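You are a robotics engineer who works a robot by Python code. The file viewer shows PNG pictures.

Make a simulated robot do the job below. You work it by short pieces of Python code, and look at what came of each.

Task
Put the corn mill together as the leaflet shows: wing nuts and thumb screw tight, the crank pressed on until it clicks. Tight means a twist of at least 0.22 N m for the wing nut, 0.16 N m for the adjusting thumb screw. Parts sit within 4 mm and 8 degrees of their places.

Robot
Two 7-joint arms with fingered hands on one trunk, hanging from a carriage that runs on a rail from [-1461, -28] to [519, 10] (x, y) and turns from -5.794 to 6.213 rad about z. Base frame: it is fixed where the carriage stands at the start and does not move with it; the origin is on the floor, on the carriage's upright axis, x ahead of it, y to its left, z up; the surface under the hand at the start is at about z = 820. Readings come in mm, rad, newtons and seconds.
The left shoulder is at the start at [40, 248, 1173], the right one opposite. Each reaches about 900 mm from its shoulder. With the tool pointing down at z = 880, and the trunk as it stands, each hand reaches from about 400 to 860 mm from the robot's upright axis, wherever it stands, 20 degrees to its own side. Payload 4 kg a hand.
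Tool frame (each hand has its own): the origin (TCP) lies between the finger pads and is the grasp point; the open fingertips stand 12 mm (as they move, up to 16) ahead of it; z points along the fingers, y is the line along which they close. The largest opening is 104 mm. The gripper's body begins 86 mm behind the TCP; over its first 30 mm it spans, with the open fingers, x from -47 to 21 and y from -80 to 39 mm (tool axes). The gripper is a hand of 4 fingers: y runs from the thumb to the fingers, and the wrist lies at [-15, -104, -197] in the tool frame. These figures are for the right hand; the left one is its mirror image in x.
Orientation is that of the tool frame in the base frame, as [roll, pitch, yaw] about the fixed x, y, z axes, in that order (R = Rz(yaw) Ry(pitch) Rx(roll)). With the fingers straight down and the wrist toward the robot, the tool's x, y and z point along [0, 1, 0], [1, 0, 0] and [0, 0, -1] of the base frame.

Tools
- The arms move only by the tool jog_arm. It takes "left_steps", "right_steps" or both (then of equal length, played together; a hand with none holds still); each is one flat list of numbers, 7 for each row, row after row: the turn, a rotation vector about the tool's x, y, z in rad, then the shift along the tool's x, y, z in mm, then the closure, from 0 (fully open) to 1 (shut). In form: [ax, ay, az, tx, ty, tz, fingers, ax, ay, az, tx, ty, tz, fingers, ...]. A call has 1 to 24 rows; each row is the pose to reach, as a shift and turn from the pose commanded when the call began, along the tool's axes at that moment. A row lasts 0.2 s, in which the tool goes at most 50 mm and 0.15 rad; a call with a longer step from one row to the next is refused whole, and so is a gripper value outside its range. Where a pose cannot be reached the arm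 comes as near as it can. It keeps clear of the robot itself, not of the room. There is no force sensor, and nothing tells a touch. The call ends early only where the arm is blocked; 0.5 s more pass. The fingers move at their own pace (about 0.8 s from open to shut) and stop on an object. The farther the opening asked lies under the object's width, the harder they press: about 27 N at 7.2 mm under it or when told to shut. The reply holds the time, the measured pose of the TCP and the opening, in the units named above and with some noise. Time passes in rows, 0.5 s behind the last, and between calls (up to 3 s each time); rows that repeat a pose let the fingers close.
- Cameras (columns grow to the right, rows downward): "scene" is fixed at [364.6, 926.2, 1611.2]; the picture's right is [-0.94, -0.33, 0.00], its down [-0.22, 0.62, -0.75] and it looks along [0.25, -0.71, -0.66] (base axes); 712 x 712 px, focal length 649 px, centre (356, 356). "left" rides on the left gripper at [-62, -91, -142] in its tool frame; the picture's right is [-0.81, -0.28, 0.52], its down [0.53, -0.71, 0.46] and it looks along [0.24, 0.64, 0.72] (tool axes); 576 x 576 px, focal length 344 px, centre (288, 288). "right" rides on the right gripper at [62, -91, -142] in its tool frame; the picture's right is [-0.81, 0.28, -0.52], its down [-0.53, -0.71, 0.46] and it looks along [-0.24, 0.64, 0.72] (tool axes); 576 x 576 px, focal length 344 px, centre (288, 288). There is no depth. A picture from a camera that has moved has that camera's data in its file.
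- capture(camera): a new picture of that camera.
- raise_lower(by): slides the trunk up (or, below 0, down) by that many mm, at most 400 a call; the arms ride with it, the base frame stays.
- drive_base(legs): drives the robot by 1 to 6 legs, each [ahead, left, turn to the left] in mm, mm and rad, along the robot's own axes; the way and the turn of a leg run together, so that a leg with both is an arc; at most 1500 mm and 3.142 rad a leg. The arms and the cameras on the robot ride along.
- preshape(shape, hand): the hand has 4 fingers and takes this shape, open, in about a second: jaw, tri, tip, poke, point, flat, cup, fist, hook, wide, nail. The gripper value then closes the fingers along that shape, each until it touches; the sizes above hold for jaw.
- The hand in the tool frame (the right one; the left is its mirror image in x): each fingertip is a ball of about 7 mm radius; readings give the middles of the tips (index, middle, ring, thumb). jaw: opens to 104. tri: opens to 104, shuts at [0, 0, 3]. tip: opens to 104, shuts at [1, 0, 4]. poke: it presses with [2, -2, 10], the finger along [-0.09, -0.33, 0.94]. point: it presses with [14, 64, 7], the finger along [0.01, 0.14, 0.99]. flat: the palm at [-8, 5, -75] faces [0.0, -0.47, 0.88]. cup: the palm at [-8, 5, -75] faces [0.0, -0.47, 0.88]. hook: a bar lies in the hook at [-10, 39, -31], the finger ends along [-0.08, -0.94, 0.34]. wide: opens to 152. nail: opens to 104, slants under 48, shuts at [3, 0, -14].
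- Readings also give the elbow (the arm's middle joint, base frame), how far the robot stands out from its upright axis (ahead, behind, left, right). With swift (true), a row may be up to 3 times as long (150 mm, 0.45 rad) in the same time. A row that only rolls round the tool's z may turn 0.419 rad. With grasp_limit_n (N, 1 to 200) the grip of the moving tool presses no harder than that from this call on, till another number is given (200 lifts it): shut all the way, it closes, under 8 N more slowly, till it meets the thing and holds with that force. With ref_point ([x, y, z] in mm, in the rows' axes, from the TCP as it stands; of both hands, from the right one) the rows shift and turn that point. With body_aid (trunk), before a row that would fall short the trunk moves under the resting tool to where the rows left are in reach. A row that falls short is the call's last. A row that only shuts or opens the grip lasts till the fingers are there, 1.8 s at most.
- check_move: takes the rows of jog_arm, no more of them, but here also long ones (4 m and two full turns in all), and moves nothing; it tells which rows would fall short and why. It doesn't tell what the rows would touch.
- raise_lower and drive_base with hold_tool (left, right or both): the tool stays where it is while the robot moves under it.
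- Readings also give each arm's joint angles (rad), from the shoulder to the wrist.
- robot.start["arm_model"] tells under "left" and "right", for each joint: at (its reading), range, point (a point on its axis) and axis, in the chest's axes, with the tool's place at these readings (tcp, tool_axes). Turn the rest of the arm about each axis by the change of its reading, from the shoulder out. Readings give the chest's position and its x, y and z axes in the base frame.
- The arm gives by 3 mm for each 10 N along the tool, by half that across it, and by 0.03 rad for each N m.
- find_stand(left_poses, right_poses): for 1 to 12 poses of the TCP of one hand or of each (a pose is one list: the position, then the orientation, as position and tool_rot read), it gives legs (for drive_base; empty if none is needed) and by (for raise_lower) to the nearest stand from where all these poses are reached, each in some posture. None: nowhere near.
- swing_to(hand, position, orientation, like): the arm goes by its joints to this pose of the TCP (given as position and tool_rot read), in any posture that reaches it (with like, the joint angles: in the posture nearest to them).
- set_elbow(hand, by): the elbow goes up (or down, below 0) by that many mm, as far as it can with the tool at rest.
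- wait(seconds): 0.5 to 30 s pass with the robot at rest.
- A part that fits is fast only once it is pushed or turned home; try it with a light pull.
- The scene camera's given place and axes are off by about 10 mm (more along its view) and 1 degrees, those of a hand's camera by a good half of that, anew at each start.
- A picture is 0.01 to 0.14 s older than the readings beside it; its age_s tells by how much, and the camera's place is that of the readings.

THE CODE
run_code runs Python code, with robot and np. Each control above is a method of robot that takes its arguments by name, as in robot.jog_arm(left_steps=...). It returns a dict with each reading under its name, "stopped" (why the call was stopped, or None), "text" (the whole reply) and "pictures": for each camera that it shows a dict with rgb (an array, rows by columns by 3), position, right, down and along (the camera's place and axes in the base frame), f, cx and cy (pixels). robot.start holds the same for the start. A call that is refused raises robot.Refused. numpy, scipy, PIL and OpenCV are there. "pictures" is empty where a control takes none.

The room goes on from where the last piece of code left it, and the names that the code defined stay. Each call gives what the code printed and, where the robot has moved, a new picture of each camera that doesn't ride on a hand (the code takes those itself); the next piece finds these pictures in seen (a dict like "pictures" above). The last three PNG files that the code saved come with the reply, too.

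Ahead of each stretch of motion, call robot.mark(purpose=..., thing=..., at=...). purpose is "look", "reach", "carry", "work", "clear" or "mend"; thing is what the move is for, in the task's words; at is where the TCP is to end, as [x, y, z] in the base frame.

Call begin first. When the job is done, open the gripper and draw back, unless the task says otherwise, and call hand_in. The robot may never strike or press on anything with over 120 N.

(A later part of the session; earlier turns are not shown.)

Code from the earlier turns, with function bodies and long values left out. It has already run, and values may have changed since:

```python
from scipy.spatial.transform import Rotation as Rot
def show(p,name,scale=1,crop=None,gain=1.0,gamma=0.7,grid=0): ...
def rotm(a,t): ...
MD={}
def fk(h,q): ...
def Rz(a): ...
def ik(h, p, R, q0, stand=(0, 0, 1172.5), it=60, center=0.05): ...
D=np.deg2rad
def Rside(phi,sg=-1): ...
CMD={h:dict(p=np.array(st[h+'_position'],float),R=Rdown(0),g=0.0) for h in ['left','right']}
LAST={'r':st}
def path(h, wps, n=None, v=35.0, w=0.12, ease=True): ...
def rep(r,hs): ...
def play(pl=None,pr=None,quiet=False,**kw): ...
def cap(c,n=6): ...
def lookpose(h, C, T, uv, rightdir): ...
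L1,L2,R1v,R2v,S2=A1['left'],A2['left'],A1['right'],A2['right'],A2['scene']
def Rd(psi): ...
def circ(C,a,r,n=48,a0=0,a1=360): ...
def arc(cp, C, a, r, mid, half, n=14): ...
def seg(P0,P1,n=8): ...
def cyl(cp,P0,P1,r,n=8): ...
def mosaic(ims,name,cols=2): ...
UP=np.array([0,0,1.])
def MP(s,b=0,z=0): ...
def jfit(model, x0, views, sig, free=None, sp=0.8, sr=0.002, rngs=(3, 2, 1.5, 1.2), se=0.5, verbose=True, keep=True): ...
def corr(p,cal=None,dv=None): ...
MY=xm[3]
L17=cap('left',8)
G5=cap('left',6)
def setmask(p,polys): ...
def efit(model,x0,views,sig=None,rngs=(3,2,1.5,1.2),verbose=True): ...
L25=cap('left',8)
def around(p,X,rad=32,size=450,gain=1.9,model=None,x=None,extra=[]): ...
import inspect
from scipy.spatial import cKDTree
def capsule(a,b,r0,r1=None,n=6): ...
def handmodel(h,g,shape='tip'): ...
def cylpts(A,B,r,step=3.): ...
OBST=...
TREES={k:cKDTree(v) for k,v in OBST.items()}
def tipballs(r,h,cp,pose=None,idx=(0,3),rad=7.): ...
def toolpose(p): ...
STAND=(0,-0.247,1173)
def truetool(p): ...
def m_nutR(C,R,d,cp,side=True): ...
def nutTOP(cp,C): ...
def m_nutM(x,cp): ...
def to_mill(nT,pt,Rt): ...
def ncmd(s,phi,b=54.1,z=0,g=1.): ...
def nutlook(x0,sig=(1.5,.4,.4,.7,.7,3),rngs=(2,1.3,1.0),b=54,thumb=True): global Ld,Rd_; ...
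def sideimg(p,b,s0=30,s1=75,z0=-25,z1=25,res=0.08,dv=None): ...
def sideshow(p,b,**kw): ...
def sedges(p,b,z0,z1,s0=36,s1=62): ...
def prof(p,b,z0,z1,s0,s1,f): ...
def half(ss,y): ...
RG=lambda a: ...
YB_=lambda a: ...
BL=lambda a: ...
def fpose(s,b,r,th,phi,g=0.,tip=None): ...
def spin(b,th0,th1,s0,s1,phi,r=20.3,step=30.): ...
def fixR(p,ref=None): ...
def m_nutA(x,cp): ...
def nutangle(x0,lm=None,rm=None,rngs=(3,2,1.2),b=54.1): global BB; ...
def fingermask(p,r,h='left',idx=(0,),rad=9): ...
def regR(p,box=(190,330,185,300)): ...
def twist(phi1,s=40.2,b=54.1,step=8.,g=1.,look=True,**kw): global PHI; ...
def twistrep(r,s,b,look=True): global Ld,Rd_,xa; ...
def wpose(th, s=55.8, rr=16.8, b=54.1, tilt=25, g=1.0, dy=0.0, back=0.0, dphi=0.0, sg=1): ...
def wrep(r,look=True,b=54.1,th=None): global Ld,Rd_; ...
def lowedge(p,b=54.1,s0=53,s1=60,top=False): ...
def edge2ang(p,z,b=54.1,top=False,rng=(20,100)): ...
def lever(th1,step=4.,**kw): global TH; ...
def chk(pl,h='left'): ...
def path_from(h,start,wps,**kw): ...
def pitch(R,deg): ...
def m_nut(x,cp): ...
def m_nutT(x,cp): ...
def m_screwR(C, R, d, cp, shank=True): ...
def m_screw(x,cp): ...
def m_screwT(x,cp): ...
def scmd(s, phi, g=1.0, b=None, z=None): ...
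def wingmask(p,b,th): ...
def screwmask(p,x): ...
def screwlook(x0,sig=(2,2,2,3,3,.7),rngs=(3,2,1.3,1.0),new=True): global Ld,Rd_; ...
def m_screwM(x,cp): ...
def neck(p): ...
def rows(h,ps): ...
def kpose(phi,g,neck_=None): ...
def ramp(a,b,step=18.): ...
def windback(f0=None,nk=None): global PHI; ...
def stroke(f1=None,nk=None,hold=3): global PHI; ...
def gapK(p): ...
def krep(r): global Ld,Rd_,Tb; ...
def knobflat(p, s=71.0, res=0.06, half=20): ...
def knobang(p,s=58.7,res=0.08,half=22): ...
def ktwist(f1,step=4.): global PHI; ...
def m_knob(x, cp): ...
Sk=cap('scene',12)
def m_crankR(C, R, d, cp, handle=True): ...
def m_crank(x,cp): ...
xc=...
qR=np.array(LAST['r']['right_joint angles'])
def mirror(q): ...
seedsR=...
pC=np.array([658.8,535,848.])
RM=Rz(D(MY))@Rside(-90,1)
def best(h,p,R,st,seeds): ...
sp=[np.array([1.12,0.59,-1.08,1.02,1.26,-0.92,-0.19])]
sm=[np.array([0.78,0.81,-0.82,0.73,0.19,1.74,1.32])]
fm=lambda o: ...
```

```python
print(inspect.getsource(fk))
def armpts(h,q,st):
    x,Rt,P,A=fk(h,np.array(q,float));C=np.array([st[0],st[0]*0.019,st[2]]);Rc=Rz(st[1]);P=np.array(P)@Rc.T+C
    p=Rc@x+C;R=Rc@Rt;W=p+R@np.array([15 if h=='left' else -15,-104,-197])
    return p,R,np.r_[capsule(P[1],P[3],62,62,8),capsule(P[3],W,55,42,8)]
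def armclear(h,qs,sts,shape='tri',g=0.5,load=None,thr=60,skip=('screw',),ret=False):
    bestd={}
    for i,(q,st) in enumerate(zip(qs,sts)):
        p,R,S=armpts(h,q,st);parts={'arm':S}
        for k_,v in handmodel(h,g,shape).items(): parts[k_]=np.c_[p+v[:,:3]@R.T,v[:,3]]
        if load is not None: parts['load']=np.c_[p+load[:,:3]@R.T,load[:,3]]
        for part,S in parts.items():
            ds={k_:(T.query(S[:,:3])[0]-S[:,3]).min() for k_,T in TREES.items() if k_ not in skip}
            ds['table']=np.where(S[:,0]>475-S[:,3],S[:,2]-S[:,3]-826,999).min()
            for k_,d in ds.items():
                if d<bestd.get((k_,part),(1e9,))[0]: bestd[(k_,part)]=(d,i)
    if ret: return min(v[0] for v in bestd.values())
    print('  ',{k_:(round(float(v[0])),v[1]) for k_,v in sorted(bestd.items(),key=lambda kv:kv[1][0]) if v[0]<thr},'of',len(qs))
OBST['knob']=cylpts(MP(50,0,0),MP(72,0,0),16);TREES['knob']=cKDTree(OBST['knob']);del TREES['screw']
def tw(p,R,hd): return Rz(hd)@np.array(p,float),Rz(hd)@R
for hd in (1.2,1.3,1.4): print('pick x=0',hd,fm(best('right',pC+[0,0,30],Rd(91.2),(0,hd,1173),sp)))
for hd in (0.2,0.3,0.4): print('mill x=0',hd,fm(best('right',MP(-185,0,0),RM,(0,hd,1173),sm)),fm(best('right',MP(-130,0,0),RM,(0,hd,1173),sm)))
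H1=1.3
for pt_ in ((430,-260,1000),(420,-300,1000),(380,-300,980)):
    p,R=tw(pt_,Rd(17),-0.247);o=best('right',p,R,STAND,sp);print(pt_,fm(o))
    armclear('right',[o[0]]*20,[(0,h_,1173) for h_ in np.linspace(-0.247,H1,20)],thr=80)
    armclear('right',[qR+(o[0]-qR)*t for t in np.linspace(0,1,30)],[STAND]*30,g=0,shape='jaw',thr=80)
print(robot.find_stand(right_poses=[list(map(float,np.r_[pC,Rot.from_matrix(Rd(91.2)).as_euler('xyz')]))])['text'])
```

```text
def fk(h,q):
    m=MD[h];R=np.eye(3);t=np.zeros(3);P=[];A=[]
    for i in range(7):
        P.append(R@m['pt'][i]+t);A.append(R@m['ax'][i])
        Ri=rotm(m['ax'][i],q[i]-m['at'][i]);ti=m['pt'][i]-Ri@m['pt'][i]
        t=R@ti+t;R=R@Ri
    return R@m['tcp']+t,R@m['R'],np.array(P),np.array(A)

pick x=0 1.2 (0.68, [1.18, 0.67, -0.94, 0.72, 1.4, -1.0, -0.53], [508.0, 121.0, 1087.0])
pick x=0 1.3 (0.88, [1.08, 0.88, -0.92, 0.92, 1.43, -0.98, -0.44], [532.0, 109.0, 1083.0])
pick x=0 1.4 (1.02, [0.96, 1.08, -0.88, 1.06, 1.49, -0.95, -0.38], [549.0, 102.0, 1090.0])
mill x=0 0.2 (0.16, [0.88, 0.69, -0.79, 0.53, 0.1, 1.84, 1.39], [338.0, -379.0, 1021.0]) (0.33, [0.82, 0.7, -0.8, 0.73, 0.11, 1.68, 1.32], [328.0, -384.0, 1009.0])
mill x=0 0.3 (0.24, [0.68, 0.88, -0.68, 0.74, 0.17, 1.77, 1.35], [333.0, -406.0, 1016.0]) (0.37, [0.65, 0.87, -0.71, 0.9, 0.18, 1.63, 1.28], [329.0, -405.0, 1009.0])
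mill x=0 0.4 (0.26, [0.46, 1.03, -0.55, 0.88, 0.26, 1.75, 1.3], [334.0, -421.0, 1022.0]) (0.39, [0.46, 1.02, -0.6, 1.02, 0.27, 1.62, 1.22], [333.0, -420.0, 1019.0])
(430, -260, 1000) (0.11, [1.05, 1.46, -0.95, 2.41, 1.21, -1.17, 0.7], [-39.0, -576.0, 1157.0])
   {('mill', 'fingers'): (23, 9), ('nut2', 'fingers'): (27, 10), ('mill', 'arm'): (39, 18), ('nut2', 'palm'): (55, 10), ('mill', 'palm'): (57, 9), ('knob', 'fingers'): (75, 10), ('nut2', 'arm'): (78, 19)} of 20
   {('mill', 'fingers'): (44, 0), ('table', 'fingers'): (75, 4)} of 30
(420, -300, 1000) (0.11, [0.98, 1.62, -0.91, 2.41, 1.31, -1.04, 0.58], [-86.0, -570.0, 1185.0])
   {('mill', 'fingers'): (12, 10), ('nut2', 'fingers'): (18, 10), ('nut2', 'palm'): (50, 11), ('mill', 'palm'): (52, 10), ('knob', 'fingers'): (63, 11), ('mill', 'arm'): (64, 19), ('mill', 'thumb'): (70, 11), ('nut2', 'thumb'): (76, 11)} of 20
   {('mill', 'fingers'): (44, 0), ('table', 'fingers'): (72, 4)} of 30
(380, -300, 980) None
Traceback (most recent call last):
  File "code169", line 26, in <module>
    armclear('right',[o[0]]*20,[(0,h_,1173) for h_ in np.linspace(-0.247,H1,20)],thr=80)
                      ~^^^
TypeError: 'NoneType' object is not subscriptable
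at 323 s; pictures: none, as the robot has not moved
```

```python
H1,H2=1.3,0.3
for pt_,tl in (((520,-330,1120),20),((560,-350,1130),25),((600,-380,1130),25)):
    p,R=tw(pt_,rotm(np.array([0,1.,0]),D(-tl))@Rd(17),-0.247);o=best('right',p,R,STAND,sp);print(pt_,R[:,2],fm(o))
    if o is None: continue
    armclear('right',[o[0]]*20,[(0,h_,1173) for h_ in np.linspace(-0.247,H1,20)],thr=90)
    armclear('right',[qR+(o[0]-qR)*t for t in np.linspace(0,1,30)],[STAND]*30,g=0,shape='jaw',thr=80)
# crank in the right tool frame: hub axis along z, arm toward -y
CRK=np.r_[capsule([0,0,-3],[0,0,14],14,14,2),capsule([0,-14,19],[0,-141,19],9,9,10),capsule([0,-141,15],[0,-141,-55],14,14,6)]
for pt_,yaw in (((400,-260,1020),55),((420,-220,1020),60),((400,-260,1020),73)):
    p,R=tw(pt_,Rz(D(yaw-90))@Rside(-90,1),H1);o=best('right',p,R,(0,H1,1173),sm);print('carry',pt_,yaw,fm(o))
    if o is not None: armclear('right',[o[0]]*20,[(0,h_,1173) for h_ in np.linspace(H1,H2,20)],g=0.8,load=CRK,thr=90)
qL=np.array(LAST['r']['left_joint angles']);out=[]
for Ct in ((320,-60,1130),(320,-120,1130),(280,-100,1130),(340,-120,1170),(300,-150,1100)):
    C=Rz(H2)@np.array(Ct,float)
    for uv in ((400,250),(440,330),(380,170)):
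        for roll in (-30,0,30):
            p,R=lookpose('left',C,MP(-150,0,0),uv,np.cos(D(roll))*np.array([0,-1.,0])+np.sin(D(roll))*UP)
            o=best('left',p,R,(0,H2,1173),[qL])
            if o is None: continue
            cl=armclear('left',[o[0]]*6,[(0,h_,1173) for h_ in np.linspace(-0.247,H2+0.3,6)],g=0.3,ret=True)
            out.append((round(o[2],2),round(cl),Ct,uv,roll,(Rz(-H2)@p).round().tolist(),o[0].round(2).tolist()))
for o in sorted(out,key=lambda o:-min(o[0]*150,o[1]))[:10]: print(o)
```

```text
(520, -330, 1120) [ 0.33 -0.08 -0.94] (0.31, [1.13, 1.51, -0.81, 2.21, 1.25, -0.98, 0.46], [-56.0, -575.0, 1174.0])
   {('mill', 'thumb'): (43, 8), ('mill', 'fingers'): (53, 7), ('mill', 'arm'): (56, 18), ('nut2', 'thumb'): (77, 10), ('knob', 'thumb'): (89, 11)} of 20
   {('mill', 'fingers'): (44, 0), ('table', 'fingers'): (79, 4)} of 30
(560, -350, 1130) [ 0.41 -0.1  -0.91] (0.42, [1.11, 1.46, -0.81, 2.1, 1.19, -0.89, 0.4], [-42.0, -576.0, 1167.0])
   {('mill', 'thumb'): (40, 8), ('mill', 'arm'): (47, 18), ('mill', 'fingers'): (65, 7), ('knob', 'thumb'): (86, 10), ('nut2', 'arm'): (87, 19)} of 20
   {('mill', 'fingers'): (44, 0), ('table', 'fingers'): (79, 5)} of 30
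(600, -380, 1130) [ 0.41 -0.1  -0.91] (0.59, [1.14, 1.38, -0.83, 1.92, 1.24, -0.88, 0.25], [-16.0, -576.0, 1156.0])
   {('mill', 'arm'): (39, 18), ('mill', 'thumb'): (42, 8), ('nut2', 'arm'): (71, 19), ('mill', 'fingers'): (79, 7), ('nut1', 'thumb'): (85, 10), ('knob', 'arm'): (89, 19)} of 20
   {('mill', 'fingers'): (44, 0), ('table', 'fingers'): (69, 5)} of 30
carry (400, -260, 1020) 55 (0.48, [-0.1, 1.52, -0.66, 2.04, 0.84, 1.31, 0.27], [567.0, -94.0, 1134.0])
   {('mill', 'arm'): (-5, 1), ('nut2', 'arm'): (-3, 1), ('table', 'load'): (39, 7), ('mill', 'palm'): (40, 10), ('mill', 'wrist'): (42, 9), ('knob', 'arm'): (47, 1), ('nut2', 'palm'): (47, 10), ('table', 'arm'): (48, 0), ('table', 'wrist'): (48, 0), ('nut2', 'wrist'): (53, 8), ('mill', 'fingers'): (53, 11), ('nut2', 'fingers'): (57, 11), ('mill', 'thumb'): (67, 10), ('nut2', 'thumb'): (73, 10), ('mill', 'cam'): (82, 8), ('mill', 'load'): (82, 15), ('nut2', 'load'): (87, 14)} of 20
carry (420, -220, 1020) 60 (0.52, [-0.01, 1.32, -0.61, 2.0, 0.67, 1.15, 0.43], [555.0, -88.0, 1076.0])
   {('mill', 'arm'): (-7, 1), ('nut2', 'arm'): (-4, 0), ('table', 'load'): (39, 9), ('mill', 'palm'): (44, 12), ('mill', 'wrist'): (45, 10), ('knob', 'arm'): (46, 0), ('table', 'arm'): (48, 0), ('table', 'wrist'): (48, 0), ('nut2', 'palm'): (51, 12), ('nut2', 'wrist'): (56, 10), ('mill', 'fingers'): (56, 13), ('nut2', 'fingers'): (60, 12), ('mill', 'thumb'): (70, 12), ('nut2', 'thumb'): (77, 12), ('mill', 'cam'): (85, 10), ('mill', 'load'): (85, 17), ('nut2', 'load'): (90, 16)} of 20
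carry (400, -260, 1020) 73 (0.64, [0.06, 1.36, -0.64, 1.85, 0.53, 1.37, 0.72], [560.0, -83.0, 1089.0])
   {('mill', 'arm'): (-25, 4), ('nut2', 'arm'): (-20, 0), ('mill', 'palm'): (9, 11), ('mill', 'wrist'): (10, 10), ('nut2', 'palm'): (18, 11), ('nut2', 'wrist'): (21, 9), ('knob', 'arm'): (27, 1), ('mill', 'fingers'): (33, 12), ('nut2', 'fingers'): (35, 11), ('mill', 'thumb'): (37, 11), ('table', 'load'): (39, 5), ('nut2', 'thumb'): (45, 11), ('table', 'arm'): (48, 0), ('table', 'wrist'): (48, 0), ('knob', 'wrist'): (52, 8), ('mill', 'cam'): (55, 9), ('nut2', 'cam'): (60, 8), ('hopper', 'arm'): (61, 3), ('hopper', 'wrist'): (61, 3), ('knob', 'palm'): (63, 10), ('table', 'cam'): (74, 1), ('mill', 'load'): (82, 14), ('nut1', 'arm'): (82, 0), ('knob', 'fingers'): (85, 11), ('nut2', 'load'): (87, 14)} of 20
(np.float64(0.55), 83, (340, -120, 1170), (440, 330), -30, [495.0, -193.0, 1111.0], [1.36, 0.3, -1.34, 1.96, 0.35, -0.93, 1.26])
(np.float64(0.5), 80, (300, -150, 1100), (380, 170), 30, [376.0, -248.0, 967.0], [0.67, 0.12, -1.23, 2.02, 0.14, -1.08, 1.96])
(np.float64(0.49), 81, (300, -150, 1100), (440, 330), -30, [470.0, -209.0, 1079.0], [1.06, 0.2, -1.33, 2.02, -0.18, -1.05, 1.24])
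(np.float64(0.48), 84, (320, -120, 1130), (440, 330), -30, [482.0, -193.0, 1094.0], [1.19, 0.29, -1.31, 2.03, 0.07, -0.94, 1.23])
(np.float64(0.45), 87, (340, -120, 1170), (380, 170), 30, [378.0, -214.0, 1020.0], [1.05, 0.26, -1.25, 2.06, 0.7, -1.1, 2.06])
(np.float64(0.46), 67, (320, -120, 1130), (380, 170), 0, [412.0, -189.0, 989.0], [1.12, 0.31, -1.35, 2.05, 0.54, -1.08, 1.69])
(np.float64(0.51), 67, (340, -120, 1170), (380, 170), 0, [412.0, -185.0, 1016.0], [1.31, 0.32, -1.37, 2.01, 0.83, -1.07, 1.72])
(np.float64(0.44), 87, (320, -120, 1130), (380, 170), 30, [375.0, -221.0, 990.0], [0.82, 0.23, -1.22, 2.07, 0.43, -1.07, 1.97])
(np.float64(0.57), 63, (340, -120, 1170), (400, 250), -30, [479.0, -181.0, 1070.0], [1.46, 0.3, -1.4, 1.94, 0.64, -1.01, 1.24])
(np.float64(0.43), 62, (320, -120, 1130), (400, 250), 30, [413.0, -211.0, 1004.0], [0.73, 0.19, -1.17, 2.08, 0.14, -1.12, 1.96])
at 323 s; pictures: none, as the robot has not moved
```

```python
RC=Rd(91.2)
def crankR(alpha,yaw=0.):
    # the hand's orientation with the crank swung down by alpha (90: hanging), the whole turned by yaw
    return Rz(D(yaw))@rotm(np.array([1.,0,0]),D(alpha))@Rd(90)
print(np.round(crankR(90,MY)-RM,3).max())
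def chain(h,poses,q0,st):
    q=np.array(q0,float);out=[]
    for p,R,g in poses:
        q,e,mg,el=ik(h,p,R,q,st,it=25);out.append((q,e,mg,el))
    print('   err',round(max(o[1] for o in out),1),'margin',round(min(o[2] for o in out),2),'q',out[-1][0].round(2),'elbow',out[-1][3].round(),'min|q6|',round(min(abs(o[0][5]) for o in out),2))
    return [o[0] for o in out]
pT,RT=tw((560,-350,1150),rotm(np.array([0,1.,0]),D(-25))@Rd(17),H1)
for name,seed in (('normal',sp[0]),('flipped',np.array([1.44,0.8,-1.82,1.0,-1.1,0.73,2.64]))):
    print(name);st=(0,H1,1173);q=ik('right',pC,RC,seed,st,it=100)[0];print(q)
    up=path_from('right',(pC,RC,1),[(pC+[0,0,60],RC,1),(pT,RT,1)]);qs=chain('right',up,q,st);qT=qs[-1]
    armclear('right',qs,[st]*len(qs),thr=70,skip=('crank',));armclear('right',[qT]*20,[(0,h_,1173) for h_ in np.linspace(-0.247,H1,20)],thr=70)
    for al,yaw,pt_ in ((75,45,(600,-380,1250)),(60,50,(600,-380,1240))):
        pK=Rz(H1)@np.array(pt_,float);RK=crankR(al,yaw)
        lift=path_from('right',(pC,RC,1),[(pC+[0,0,50],crankR(8,1),1),(pC+[-25,-10,190],crankR(55,10),1),(pK,RK,1)]);qs=chain('right',lift,q,st);qK=qs[-1]
        armclear('right',qs,[st]*len(qs),g=.8,load=CRK,thr=70,skip=('crank',));armclear('right',[qK]*20,[(0,h_,1173) for h_ in np.linspace(H1,H2,20)],g=.8,load=CRK,thr=70,skip=('crank',))
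        p2,R2=Rz(H2-H1)@pK,Rz(H2-H1)@RK;print('   after turn',p2.round())
        dn=path_from('right',(p2,R2,1),[(MP(-230,0,120),crankR(85,-3),1),(MP(-205,0,0),RM,1),(MP(-150,0,0),RM,1)]);qs=chain('right',dn,qK,(0,H2,1173))
        armclear('right',qs,[(0,H2,1173)]*len(qs),g=.8,load=CRK,thr=70,skip=('crank',))
    if name=='normal': qTn=qT
    else: qTf=qT
```

```text
0.0
normal
[ 1.03  0.85 -0.89  0.87  1.42 -0.95 -0.48]
   err 0.0 margin 0.44 q [ 1.08  1.43 -0.72  2.08  1.22 -0.96  0.37] elbow [ 575.  -47. 1163.] min|q6| 0.95
   {('table', 'fingers'): (29, 0), ('table', 'thumb'): (30, 0), ('nut2', 'arm'): (39, 6), ('mill', 'arm'): (49, 8), ('knob', 'arm'): (61, 6)} of 12
   {('mill', 'arm'): (44, 18), ('mill', 'thumb'): (60, 8)} of 20
   err 0.0 margin 0.64 q [ 0.81  0.52  0.35  1.33  1.99 -1.37 -0.92] elbow [ 473.  138. 1003.] min|q6| 0.63
   {('nut2', 'arm'): (-24, 6), ('mill', 'arm'): (-17, 6), ('table', 'load'): (4, 0), ('knob', 'arm'): (25, 6), ('table', 'thumb'): (29, 0), ('table', 'fingers'): (30, 0), ('hopper', 'arm'): (63, 9)} of 18
   {('mill', 'arm'): (-24, 10), ('nut2', 'arm'): (-15, 7), ('knob', 'arm'): (23, 6), ('mill', 'load'): (39, 16), ('nut1', 'arm'): (51, 7)} of 20
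   after turn [ 685. -186. 1250.]
   err 0.0 margin 0.06 q [ 0.58  0.4   0.45  0.85  2.29 -1.83 -1.41] elbow [ 329. -302.  943.] min|q6| 1.41
   {('mill', 'load'): (-13, 10), ('mill', 'thumb'): (4, 10), ('mill', 'fingers'): (6, 10), ('table', 'load'): (25, 9), ('table', 'arm'): (34, 9), ('table', 'wrist'): (34, 9), ('table', 'cam'): (60, 9), ('mill', 'palm'): (69, 10)} of 11
   err 0.0 margin 0.51 q [ 0.94  0.69  0.12  1.19  2.02 -1.49 -0.91] elbow [ 511.  126. 1053.] min|q6| 0.63
   {('nut2', 'arm'): (-23, 6), ('mill', 'arm'): (-18, 6), ('table', 'load'): (4, 0), ('knob', 'arm'): (25, 5), ('table', 'thumb'): (30, 0), ('table', 'fingers'): (30, 0), ('hopper', 'arm'): (65, 8)} of 17
   {('mill', 'arm'): (-4, 5), ('nut2', 'arm'): (-2, 5), ('knob', 'arm'): (41, 5), ('mill', 'load'): (44, 16)} of 20
   after turn [ 685. -186. 1240.]
   err 0.0 margin 0.06 q [ 0.58  0.4   0.45  0.85  2.29 -1.83 -1.41] elbow [ 329. -302.  943.] min|q6| 1.51
   {('mill', 'load'): (-13, 10), ('mill', 'thumb'): (4, 10), ('mill', 'fingers'): (6, 10), ('table', 'load'): (25, 10), ('table', 'arm'): (34, 8), ('table', 'wrist'): (34, 8), ('table', 'cam'): (60, 8), ('mill', 'palm'): (69, 10)} of 11
flipped
[ 1.37  0.92 -1.62  0.87 -1.22  0.74  2.63]
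   err 145.2 margin 0.02 q [ 0.67  0.49  0.2   2.08 -2.43  1.7   2.98] elbow [456. 122. 969.] min|q6| 0.77
   {('table', 'fingers'): (29, 0), ('table', 'thumb'): (30, 0), ('mill', 'arm'): (38, 10), ('nut2', 'arm'): (47, 10), ('knob', 'arm'): (68, 10)} of 12
   {('mill', 'arm'): (39, 15), ('nut2', 'arm'): (43, 15), ('mill', 'thumb'): (60, 8)} of 20
   err 0.0 margin 0.32 q [ 1.02  1.22 -0.75  1.33  0.05  1.01  1.62] elbow [ 570.   11. 1124.] min|q6| 0.39
   {('table', 'load'): (4, 0), ('nut2', 'arm'): (14, 9), ('mill', 'arm'): (16, 9), ('table', 'thumb'): (29, 0), ('table', 'fingers'): (30, 0), ('knob', 'arm'): (38, 9)} of 18
   {('mill', 'arm'): (16, 3), ('nut2', 'arm'): (38, 0), ('mill', 'load'): (39, 16), ('knob', 'arm'): (61, 0)} of 20
   after turn [ 685. -186. 1250.]
   err 0.0 margin 0.18 q [ 0.64  0.86 -0.64  0.85  0.13  1.68  1.32] elbow [ 328. -404. 1007.] min|q6| 1.07
   {('mill', 'load'): (-13, 10), ('mill', 'thumb'): (4, 10), ('mill', 'fingers'): (6, 10), ('table', 'load'): (25, 8), ('table', 'arm'): (34, 8), ('table', 'wrist'): (34, 9), ('table', 'cam'): (60, 8), ('mill', 'palm'): (69, 10)} of 11
   err 0.0 margin 0.32 q [ 1.29  1.18 -0.93  1.19 -0.24  1.19  1.85] elbow [ 569.   35. 1149.] min|q6| 0.39
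   {('table', 'load'): (4, 0), ('nut2', 'arm'): (17, 8), ('mill', 'arm'): (18, 8), ('table', 'thumb'): (30, 0), ('table', 'fingers'): (30, 0), ('knob', 'arm'): (40, 8)} of 17
   {('mill', 'arm'): (36, 4), ('mill', 'load'): (44, 16), ('nut2', 'arm'): (63, 1)} of 20
   after turn [ 685. -186. 1240.]
   err 0.0 margin 0.18 q [ 0.66  0.88 -0.7   0.85  0.18  1.68  1.3 ] elbow [ 329. -407. 1011.] min|q6| 1.21
   {('mill', 'load'): (-13, 10), ('mill', 'thumb'): (4, 10), ('mill', 'fingers'): (6, 10), ('table', 'load'): (25, 10), ('table', 'arm'): (34, 9), ('table', 'wrist'): (34, 9), ('table', 'cam'): (60, 10), ('mill', 'palm'): (69, 10)} of 11
at 323 s; pictures: none, as the robot has not moved
```

```python
XS,H1,H2,ZH,ZL=100,1.25,0.1,1373,1143
S1=(XS,H1,ZH);S2=(XS,H2,ZH);S3=(XS,H2,ZL);S0=(0,-0.247,ZH)
def restand(p,R,a,b):
    # a pose that rides with the trunk from stand a to stand b
    Ca=np.array([a[0],a[0]*.019,a[2]]);Cb=np.array([b[0],b[0]*.019,b[2]]);Q=Rz(b[1]-a[1]);return Cb+Q@(np.array(p)-Ca),Q@R
for name,seed in (('normal',sp[0]),('flipped',np.array([1.44,0.8,-1.82,1.0,-1.1,0.73,2.64]))):
    print(name);q,e,mg,el=ik('right',pC,RC,seed,S1,it=100);print(q,e,mg,el)
    pT,RT=np.array([640,440,1150.]),crankR(25,5)
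    up=path_from('right',(pC,RC,1),[(pC+[0,0,70],RC,1),(pT,RT,1)]);qs=chain('right',up,q,S1);qT=qs[-1]
    armclear('right',qs,[S1]*len(qs),thr=90,skip=('crank',));armclear('right',[qT]*20,[(min(XS,XS*max(0,i-12)/7),min(H1,-0.247+(H1+.247)*i/12),ZH) for i in range(20)],thr=90)
    pK,RK=restand(MP(-235,0,25),RM,S3,S1);print('carry',pK)
    lift=path_from('right',(pC,RC,1),[(pC+[0,0,50],crankR(8,1),1),(pC+[-15,-30,200],crankR(65,10),1),(pK,RK,1)]);qs=chain('right',lift,q,S1);qK=qs[-1]
    armclear('right',qs,[S1]*len(qs),g=.8,load=CRK,thr=70,skip=('crank',));armclear('right',[qK]*20,[(XS,h_,ZH) for h_ in np.linspace(H1,H2,20)],g=.8,load=CRK,thr=70,skip=('crank',))
    dn=path_from('right',(MP(-235,0,25),RM,1),[(MP(-195,0,0),RM,1),(MP(-140,0,0),RM,1)]);qs=chain('right',dn,qK,S3)
    if name=='normal': qTn=qT
    else: qTf=qT
out=[]
for C in ((400,-30,1150),(380,-60,1150),(380,-100,1140),(360,-100,1110),(400,-70,1190),(350,-60,1130)):
    for uv in ((400,250),(440,330),(380,170),(470,250)):
        for roll in (-45,-20,0,30):
            p,R=lookpose('left',np.array(C,float),MP(-150,0,0),uv,np.cos(D(roll))*np.array([0,-1.,0])+np.sin(D(roll))*UP)
            o=best('left',p,R,S3,[qL])
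            if o is None: continue
            cl=armclear('left',[o[0]],[S3],g=0.3,ret=True)
            out.append((round(float(o[2]),2),round(cl),C,uv,roll,p.round().tolist(),o[0].round(2).tolist()))
for o in sorted(out,key=lambda o:-min(o[0]*150,o[1]))[:8]: print(o)
```

```text
normal
[ 0.82  0.53 -0.93  0.66  1.36 -0.6  -0.54] 4.631193246790737e-13 0.6231341200581294 [ 556.27  131.45 1188.35]
   err 0.0 margin 0.64 q [ 0.51  1.42 -0.67  1.87  1.42 -0.39 -0.03] elbow [ 667.  -87. 1325.] min|q6| 0.39
   {('table', 'fingers'): (28, 0), ('table', 'thumb'): (29, 0)} of 11
   {('mill', 'thumb'): (61, 6)} of 20
carry [ 591.21  381.84 1260.58]
   err 0.0 margin 0.22 q [ 0.5   0.35  0.41  1.16  2.39 -1.79 -1.16] elbow [ 518.   83. 1123.] min|q6| 0.36
   {('table', 'load'): (4, 0), ('table', 'thumb'): (29, 0), ('table', 'fingers'): (30, 0), ('nut2', 'arm'): (33, 7), ('mill', 'arm'): (37, 7), ('knob', 'arm'): (63, 7)} of 22
   {('mill', 'arm'): (14, 8), ('mill', 'load'): (47, 14), ('nut2', 'arm'): (50, 3), ('knob', 'arm'): (63, 5), ('nut1', 'arm'): (67, 6)} of 20
   err 0.0 margin 0.22 q [ 0.41  0.23  0.29  1.3   2.34 -1.66 -1.27] elbow [ 324. -308.  866.] min|q6| 1.66
flipped
[ 1.08  0.59 -1.72  0.66 -1.07  0.4   2.54] 1.103296131171753e-11 0.46597477481916316 [ 574.57  151.19 1235.  ]
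   err 330.2 margin 0.02 q [ 1.74  1.46 -1.99  1.87 -1.64  0.25  2.98] elbow [ 672.  -78. 1371.] min|q6| 0.0
   {('table', 'fingers'): (28, 0), ('table', 'thumb'): (29, 0)} of 11
   {('mill', 'thumb'): (61, 6), ('mill', 'fingers'): (87, 5)} of 20
carry [ 591.21  381.84 1260.58]
   err 0.0 margin 0.35 q [ 0.48  0.85 -0.33  1.16 -0.03  1.61  1.55] elbow [ 613.    8. 1189.] min|q6| 0.12
   {('table', 'load'): (4, 0), ('table', 'thumb'): (29, 0), ('table', 'fingers'): (30, 0), ('nut2', 'arm'): (31, 10), ('mill', 'arm'): (39, 10), ('knob', 'arm'): (50, 10)} of 22
   {('mill', 'load'): (47, 14), ('mill', 'arm'): (59, 7)} of 20
   err 0.0 margin 0.41 q [ 0.45  0.77 -0.44  1.3  -0.06  1.45  1.42] elbow [ 317. -443.  938.] min|q6| 1.45
(0.38, 74, (400, -70, 1190), (440, 330), -45, [569.0, -84.0, 1126.0], [1.71, 0.35, -1.41, 2.13, 0.61, -1.29, 1.27])
(0.37, 57, (400, -70, 1190), (470, 250), -45, [560.0, -46.0, 1108.0], [1.88, 0.35, -1.52, 2.14, 0.8, -1.44, 1.43])
(0.34, 62, (380, -100, 1140), (440, 330), -45, [558.0, -100.0, 1105.0], [1.59, 0.23, -1.46, 2.17, 0.29, -1.49, 1.3])
(0.33, 45, (380, -100, 1140), (470, 250), -45, [549.0, -62.0, 1085.0], [1.84, 0.22, -1.61, 2.18, 0.56, -1.64, 1.57])
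(0.29, 62, (400, -30, 1150), (440, 330), -45, [573.0, -72.0, 1114.0], [1.48, 0.46, -1.34, 2.22, 0.39, -1.11, 1.07])
(0.29, 47, (400, -70, 1190), (440, 330), -20, [553.0, -68.0, 1093.0], [1.57, 0.36, -1.4, 2.23, 0.51, -1.49, 1.79])
(0.28, 45, (400, -70, 1190), (470, 250), -20, [529.0, -44.0, 1065.0], [1.8, 0.37, -1.53, 2.23, 0.84, -1.53, 1.98])
(0.29, 41, (360, -100, 1110), (400, 250), -45, [532.0, -82.0, 1055.0], [1.63, 0.21, -1.56, 2.22, 0.38, -1.62, 1.45])
at 323 s; pictures: none, as the robot has not moved
```

```python
robot.mark(purpose='reach',thing='crank',at=[658,535,848])
r=robot.raise_lower(by=200);LAST['r']=r;print(r['text'])
for h in CMD: CMD[h]['p']=CMD[h]['p']+[0,0,200]
rep(r,['left','right'])
pT,RT=restand(np.array([640,440,1150.]),crankR(20,4),S1,S0);o=ik('right',pT,RT,qTn,S0);print(pT,o)
qR=np.array(r['right_joint angles'])
armclear('right',[qR+(o[0]-qR)*t for t in np.linspace(0,1,30)],[S0]*30,g=0,shape='jaw',thr=150)
print(np.array([armpts('right',qR+(o[0]-qR)*t,S0)[0] for t in np.linspace(0,1,8)]).round())
```

```text
time: 326.1
left_position: [642.1, 62.9, 1195.1]
left_tool_rot: [-1.567, 1.033, -3.115]
left_finger_gap: 55.2
left_shape: tri
left_fingertips: [[-8.8, 35.1, 4.4], [9.1, 34.8, 4.4], [25.6, -7.7, -55.3], [0.0, -36.0, 3.2]]
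left_joint angles: [0.848, 1.222, -1.091, 1.829, 2.009, -0.23, 1.267]
left_elbow: [278.3, 489.5, 1292.3]
right_position: [507.0, -83.4, 1202.8]
right_tool_rot: [2.535, -0.505, 1.24]
right_finger_gap: 103.8
right_shape: jaw
right_fingertips: [[5.8, 57.5, 3.1], [-11.1, 59.4, 4.0], [-28.2, 59.2, -0.1], [0.1, -59.0, 1.9]]
right_joint angles: [1.775, 0.318, -1.993, 2.155, -2.859, 1.602, -0.614]
right_elbow: [262.7, -398.1, 1422.1]
trunk travel left (down, up): [-575.0, 188.0]
robot x, y, heading: [-0.9, -0.2, -0.247]
stands out: [655.0, 94.0, 618.0, 396.0]
chest position: [-0.3, -0.9, 1372.6]
chest axes: [[0.9697, -0.2445, 0.0], [0.2445, 0.9697, 0.0], [0.0, 0.0, 1.0]]
left t 326.1 pos [ 642.1   62.9 1195.1] d [-0.68  0.49  1.15] drot(deg) [-0.11 -0.19  0.3 ] gap 55.2 q [ 0.85  1.22 -1.09  1.83  2.01 -0.23  1.27]
right t 326.1 pos [ 507.   -83.4 1202.8] d [-0.08 -0.96 -2.44] drot(deg) [0.07 0.1  0.19] gap 103.8 q [ 1.77  0.32 -1.99  2.15 -2.86  1.6  -0.61]
[ 476.72 -506.23 1150.  ] (array([ 0.56,  1.37, -0.65,  1.86,  1.36, -0.54,  0.03]), np.float64(1.3516595227594836e-12), np.float64(0.6505794212473748), array([ -36.45, -571.17, 1316.3 ]))
   {('mill', 'fingers'): (109, 3), ('nut2', 'fingers'): (140, 5)} of 30
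[[ 507.  -82. 1204.]
 [ 448.  -65. 1118.]
 [ 398.  -19. 1139.]
 [ 429.  -24. 1230.]
 [ 515. -129. 1294.]
 [ 574. -296. 1276.]
 [ 554. -441. 1205.]
 [ 477. -506. 1150.]]
at 326 s; pictures: scene
```

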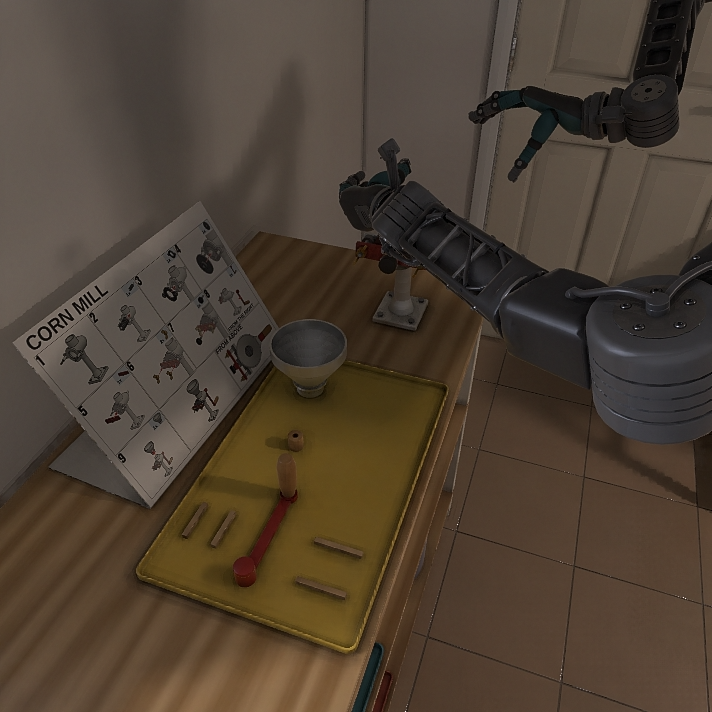

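```python
pT[2]=1195;o=ik('right',pT,RT,qTn,S0)
def rpy(R): return [float(v) for v in Rot.from_matrix(R).as_euler('xyz')]
try:
    r=robot.swing_to(hand='right',position=[float(v) for v in pT],orientation=rpy(RT),like=[float(v) for v in o[0]]);LAST['r']=r
    CMD['right']=dict(p=pT.copy(),R=RT.copy(),g=0.);rep(r,['right','left']);print(r['right_elbow'],r['stopped'],r['chest position'])
    r=robot.preshape(shape='tri',hand='right');LAST['r']=r;print(r['right_fingertips'])
    q=np.array(r['right_joint angles'])
    sts=[(min(XS,XS*max(0,i-12)/7),min(H1,-0.247+(H1+.247)*i/12),ZH) for i in range(20)]
    armclear('right',[q]*20,sts,thr=120,g=0);armclear('left',[np.array(r['left_joint angles'])]*20,sts,thr=120)
    Rt_=cap('right');show(Rt_,'r.png',2,gain=1.5)
except robot.Refused as e: print('refused',e)
```

```text
right t 332.4 pos [ 476.1 -507.  1195.5] d [-0.62 -0.77  0.5 ] drot(deg) [-0.04 -0.09  0.26] gap 103.9 q [ 0.61  1.39 -0.6   1.88  1.42 -0.64  0.02]
left t 332.4 pos [ 641.2   63.5 1195.6] d [-1.58  1.09  1.65] drot(deg) [-0.11 -0.19  0.3 ] gap 55.2 q [ 0.85  1.22 -1.09  1.83  2.01 -0.23  1.27]
[-37.6, -572.2, 1324.9] None [-0.3, -0.9, 1373.1]
[[8.3, 58.2, 2.6], [-9.3, 59.1, 3.8], [-25.2, -7.0, -52.6], [0.1, -59.0, 1.9]]
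   {('mill', 'thumb'): (98, 6)} of 20
   {} of 20
at 333 s; pictures: scene, r.png
```

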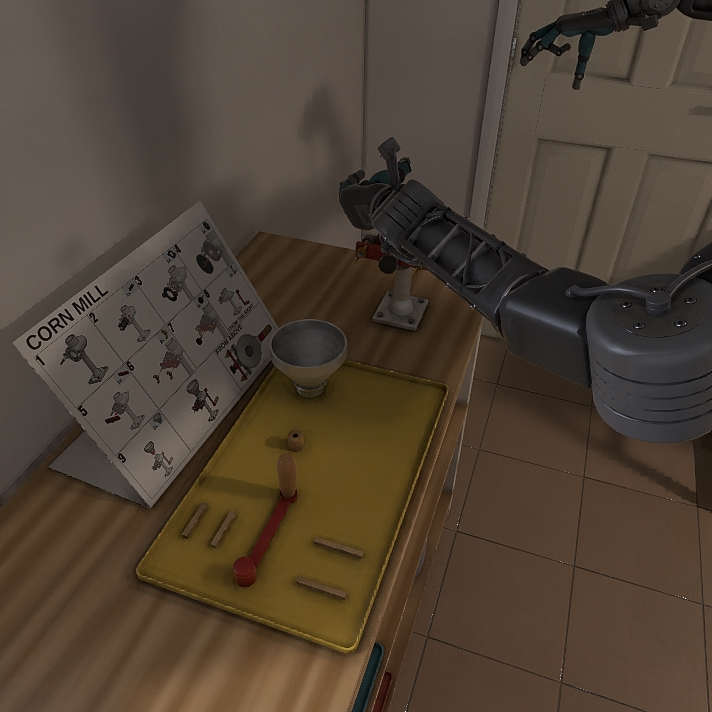

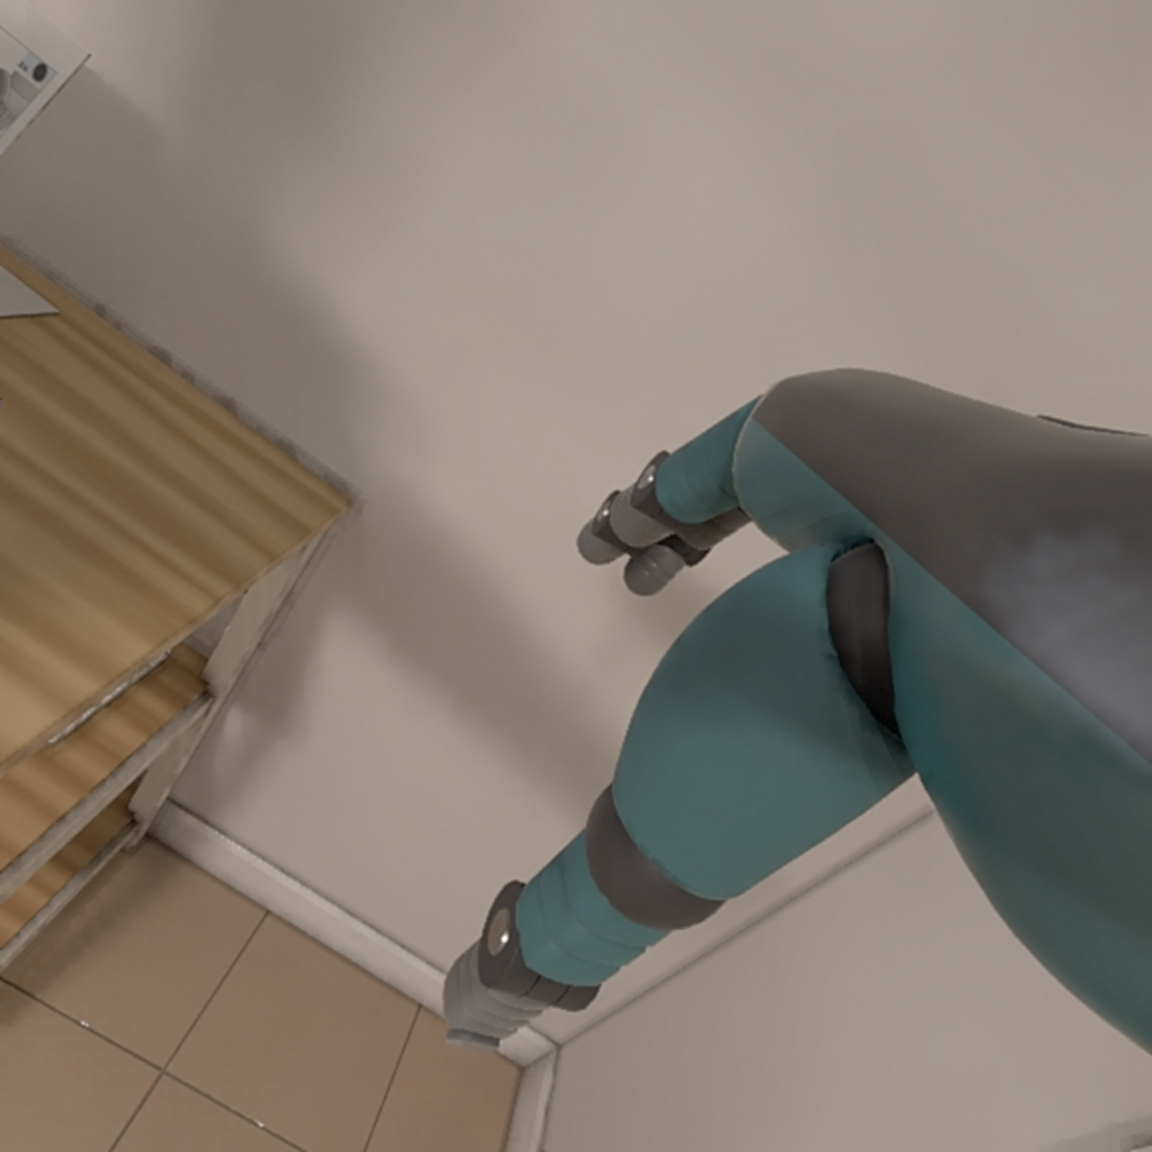

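```python
def standof(r):
    x,y,hd=r['robot x, y, heading'];A=np.array(r['chest axes']);return (x,float(np.arctan2(A[0][1],A[0][0])),r['chest position'][2])
def ride(r0,r1):
    a,b=standof(r0),standof(r1);b=(b[0],b[1],a[2])
    for h in CMD:
        p,R=restand(CMD[h]['p'],CMD[h]['R'],a,b);CMD[h]=dict(p=p,R=R,g=CMD[h]['g'])
r0=LAST['r'];d=0.019-H1
r=robot.drive_base(legs=[[0,0,float(H1+0.247)],[float(XS*np.cos(d)),float(XS*np.sin(d)),0]]);LAST['r']=r;print(r['stopped'],r['robot x, y, heading'],r['chest position'],r['time'])
ride(r0,r);STAND=standof(r);print(STAND);rep(r,['left','right'])
Rt_=cap('right');show(Rt_,'r.png',2,gain=1.5)
```

```text
None [100.0, 2.9, 1.275] [101.4, 1.7, 1372.0] 338.4
(100.0, 1.2726061755898785, 1372.0)
left t 338.4 pos [  70.8  645.4 1195.1] d [ 0.21 -2.53  1.15] drot(deg) [ 0.13 -0.06  0.42] gap 55.2 q [ 0.85  1.22 -1.09  1.83  2.01 -0.23  1.27]
right t 338.4 pos [ 630.9  452.5 1194.9] d [ 0.91 -0.49 -0.1 ] drot(deg) [-0.08 -0.01 -0.16] gap 102.0 q [ 0.61  1.39 -0.6   1.89  1.4  -0.64  0.04]
at 338 s; pictures: scene, r.png
```

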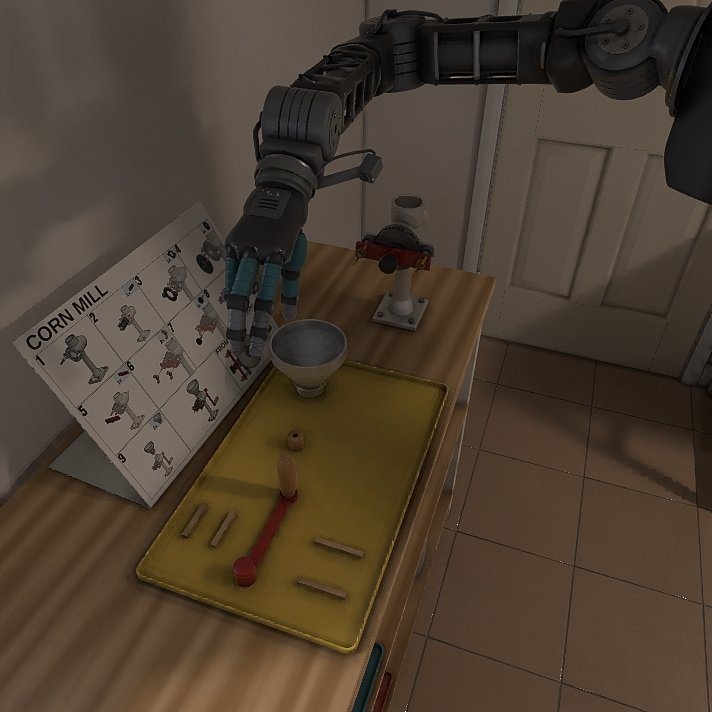

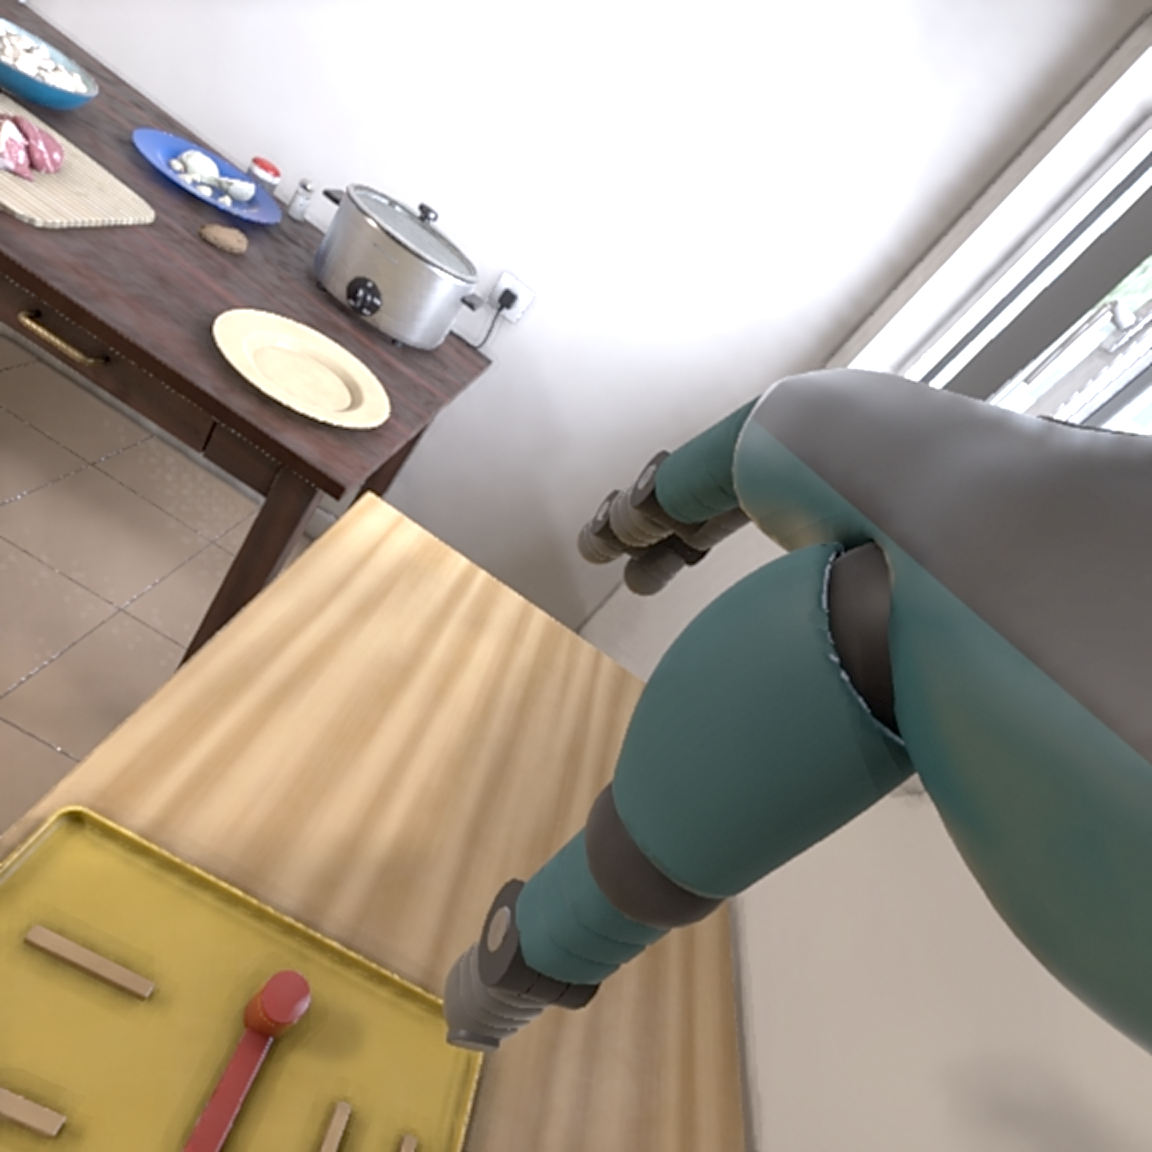

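```python
H1=STAND[1];S1=STAND
pO3,RO3=lookpose('left',np.array([400,-70,1190.]),MP(-150,0,0),(440,330),np.cos(D(-45))*np.array([0,-1.,0])+np.sin(D(-45))*UP)
pLp,RLp=restand(pO3,RO3,S3,S1)
TILT=-5.;RG_=crankR(TILT,1.2);pC=np.array([658.4,534.7,848.3])
OFR=np.array([0.3,-0.3,-0.5])
pr=path('right',[(pC+[-2,-12,110],crankR(0,1.2),0.45),(pC+[0,0,24]-OFR,RG_,0.56)],v=26,w=0.12)
pl=path('left',[(pLp,RLp,0.45)],n=len(pr))
print(len(pr),np.abs(np.diff([np.r_[p] for p,R,g in pl],axis=0)).max(),max(np.linalg.norm(Rot.from_matrix(pl[i+1][1]@pl[i][1].T).as_rotvec()) for i in range(len(pl)-1)))
qs=chain('right',pr+[(pC,RG_,0.56)],LAST['r']['right_joint angles'],S1);armclear('right',qs,[S1]*len(qs),thr=70,g=0.56)
qs=chain('left',pl,LAST['r']['left_joint angles'],S1)
chk(pr+[(pC,RG_,0.56)],'right');chk(pl,'left')
```

```text
15 20.77143480636181 0.14608013546743476
   err 0.0 margin 0.59 q [ 0.83  0.51 -0.83  0.62  1.22 -0.72 -0.5 ] elbow [ 549.  147. 1188.] min|q6| 0.67
   {('table', 'fingers'): (9, 15), ('crank', 'thumb'): (10, 15), ('crank', 'fingers'): (10, 15), ('table', 'thumb'): (16, 15), ('crank', 'palm'): (63, 15)} of 16
   err 0.0 margin 0.27 q [ 1.64  0.34 -1.36  2.13  0.58 -1.32  1.22] elbow [-108.  437. 1400.] min|q6| 0.23
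    every row is in reach
    every row is in reach
at 338 s; pictures: scene
```

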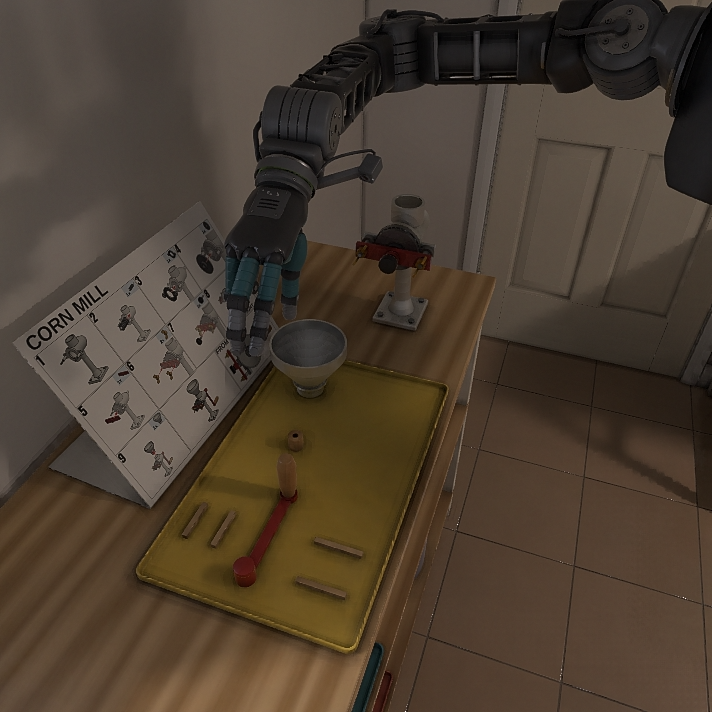

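```python
r=play(pl,pr);print(r['right_fingertips'],r['right_elbow'],r['chest position'])
Ra=cap('right');Sa=cap('scene')
MR=np.array([[-0.81,0.28,-0.52],[-0.53,-0.71,0.46],[-0.24,0.64,0.72]]).T
mirr=lambda poly:[(576-x,y) for x,y in poly]
RH=[mirr([(0,190),(215,190),(300,290),(300,312),(280,335),(285,385),(335,405),(340,450),(0,576)])]
setmask(Ra,RH)
DC=xc[4:].copy()
def m_crank4(x,cp): return m_crank(np.r_[x,DC],cp)
x=efit(m_crank4,xc[:4],[Ra],sig=np.r_[3,3,0.4,2]);pt,Rt=toolpose(Ra)
print('tool',pt,pt-CMD['right']['p'],'hub-tool',x[:3]-pt)
mosaic([around(Ra,xc[:3]+[0,-10,22],55,900,model=m_crank4,x=x,extra=tipballs(r,'right',corr(Ra),(pt,Rt),idx=(0,1,3))),around(Sa,xc[:3]+[0,-10,22],55,900,model=m_crank4,x=xc[:4],extra=tipballs(r,'right',corr(Sa),(pt,Rt),idx=(0,1,3)))],'m.png',2)
```

```text
left t 341.9 pos [ 363.   399.2 1355.8] d [ 1.61 -1.76  0.75] drot(deg) [-0.    0.07  0.37] gap 55.2 q [ 1.71  0.34 -1.42  2.13  0.61 -1.3   1.28]
right t 341.9 pos [660.5 535.8 874. ] d [2.4 0.8 1.2] drot(deg) [ 0.32  0.24 -0.08] gap 45.6 q [ 0.81  0.57 -0.84  0.75  1.19 -0.76 -0.41]
[[9.2, 30.0, 4.1], [-9.2, 30.4, 4.2], [-25.4, -7.1, -54.9], [-0.3, -30.5, 3.9]] [565.7, 133.3, 1192.5] [102.3, 2.7, 1374.6]
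fit [659.39 531.61 824.6  -88.39] 
 sd [0.1  0.14 0.3  0.06]
tool [661.39 534.82 873.96] [ 3.29 -0.18  1.16] hub-tool [ -2.    -3.21 -49.36]
at 342 s; pictures: scene, m.png
```

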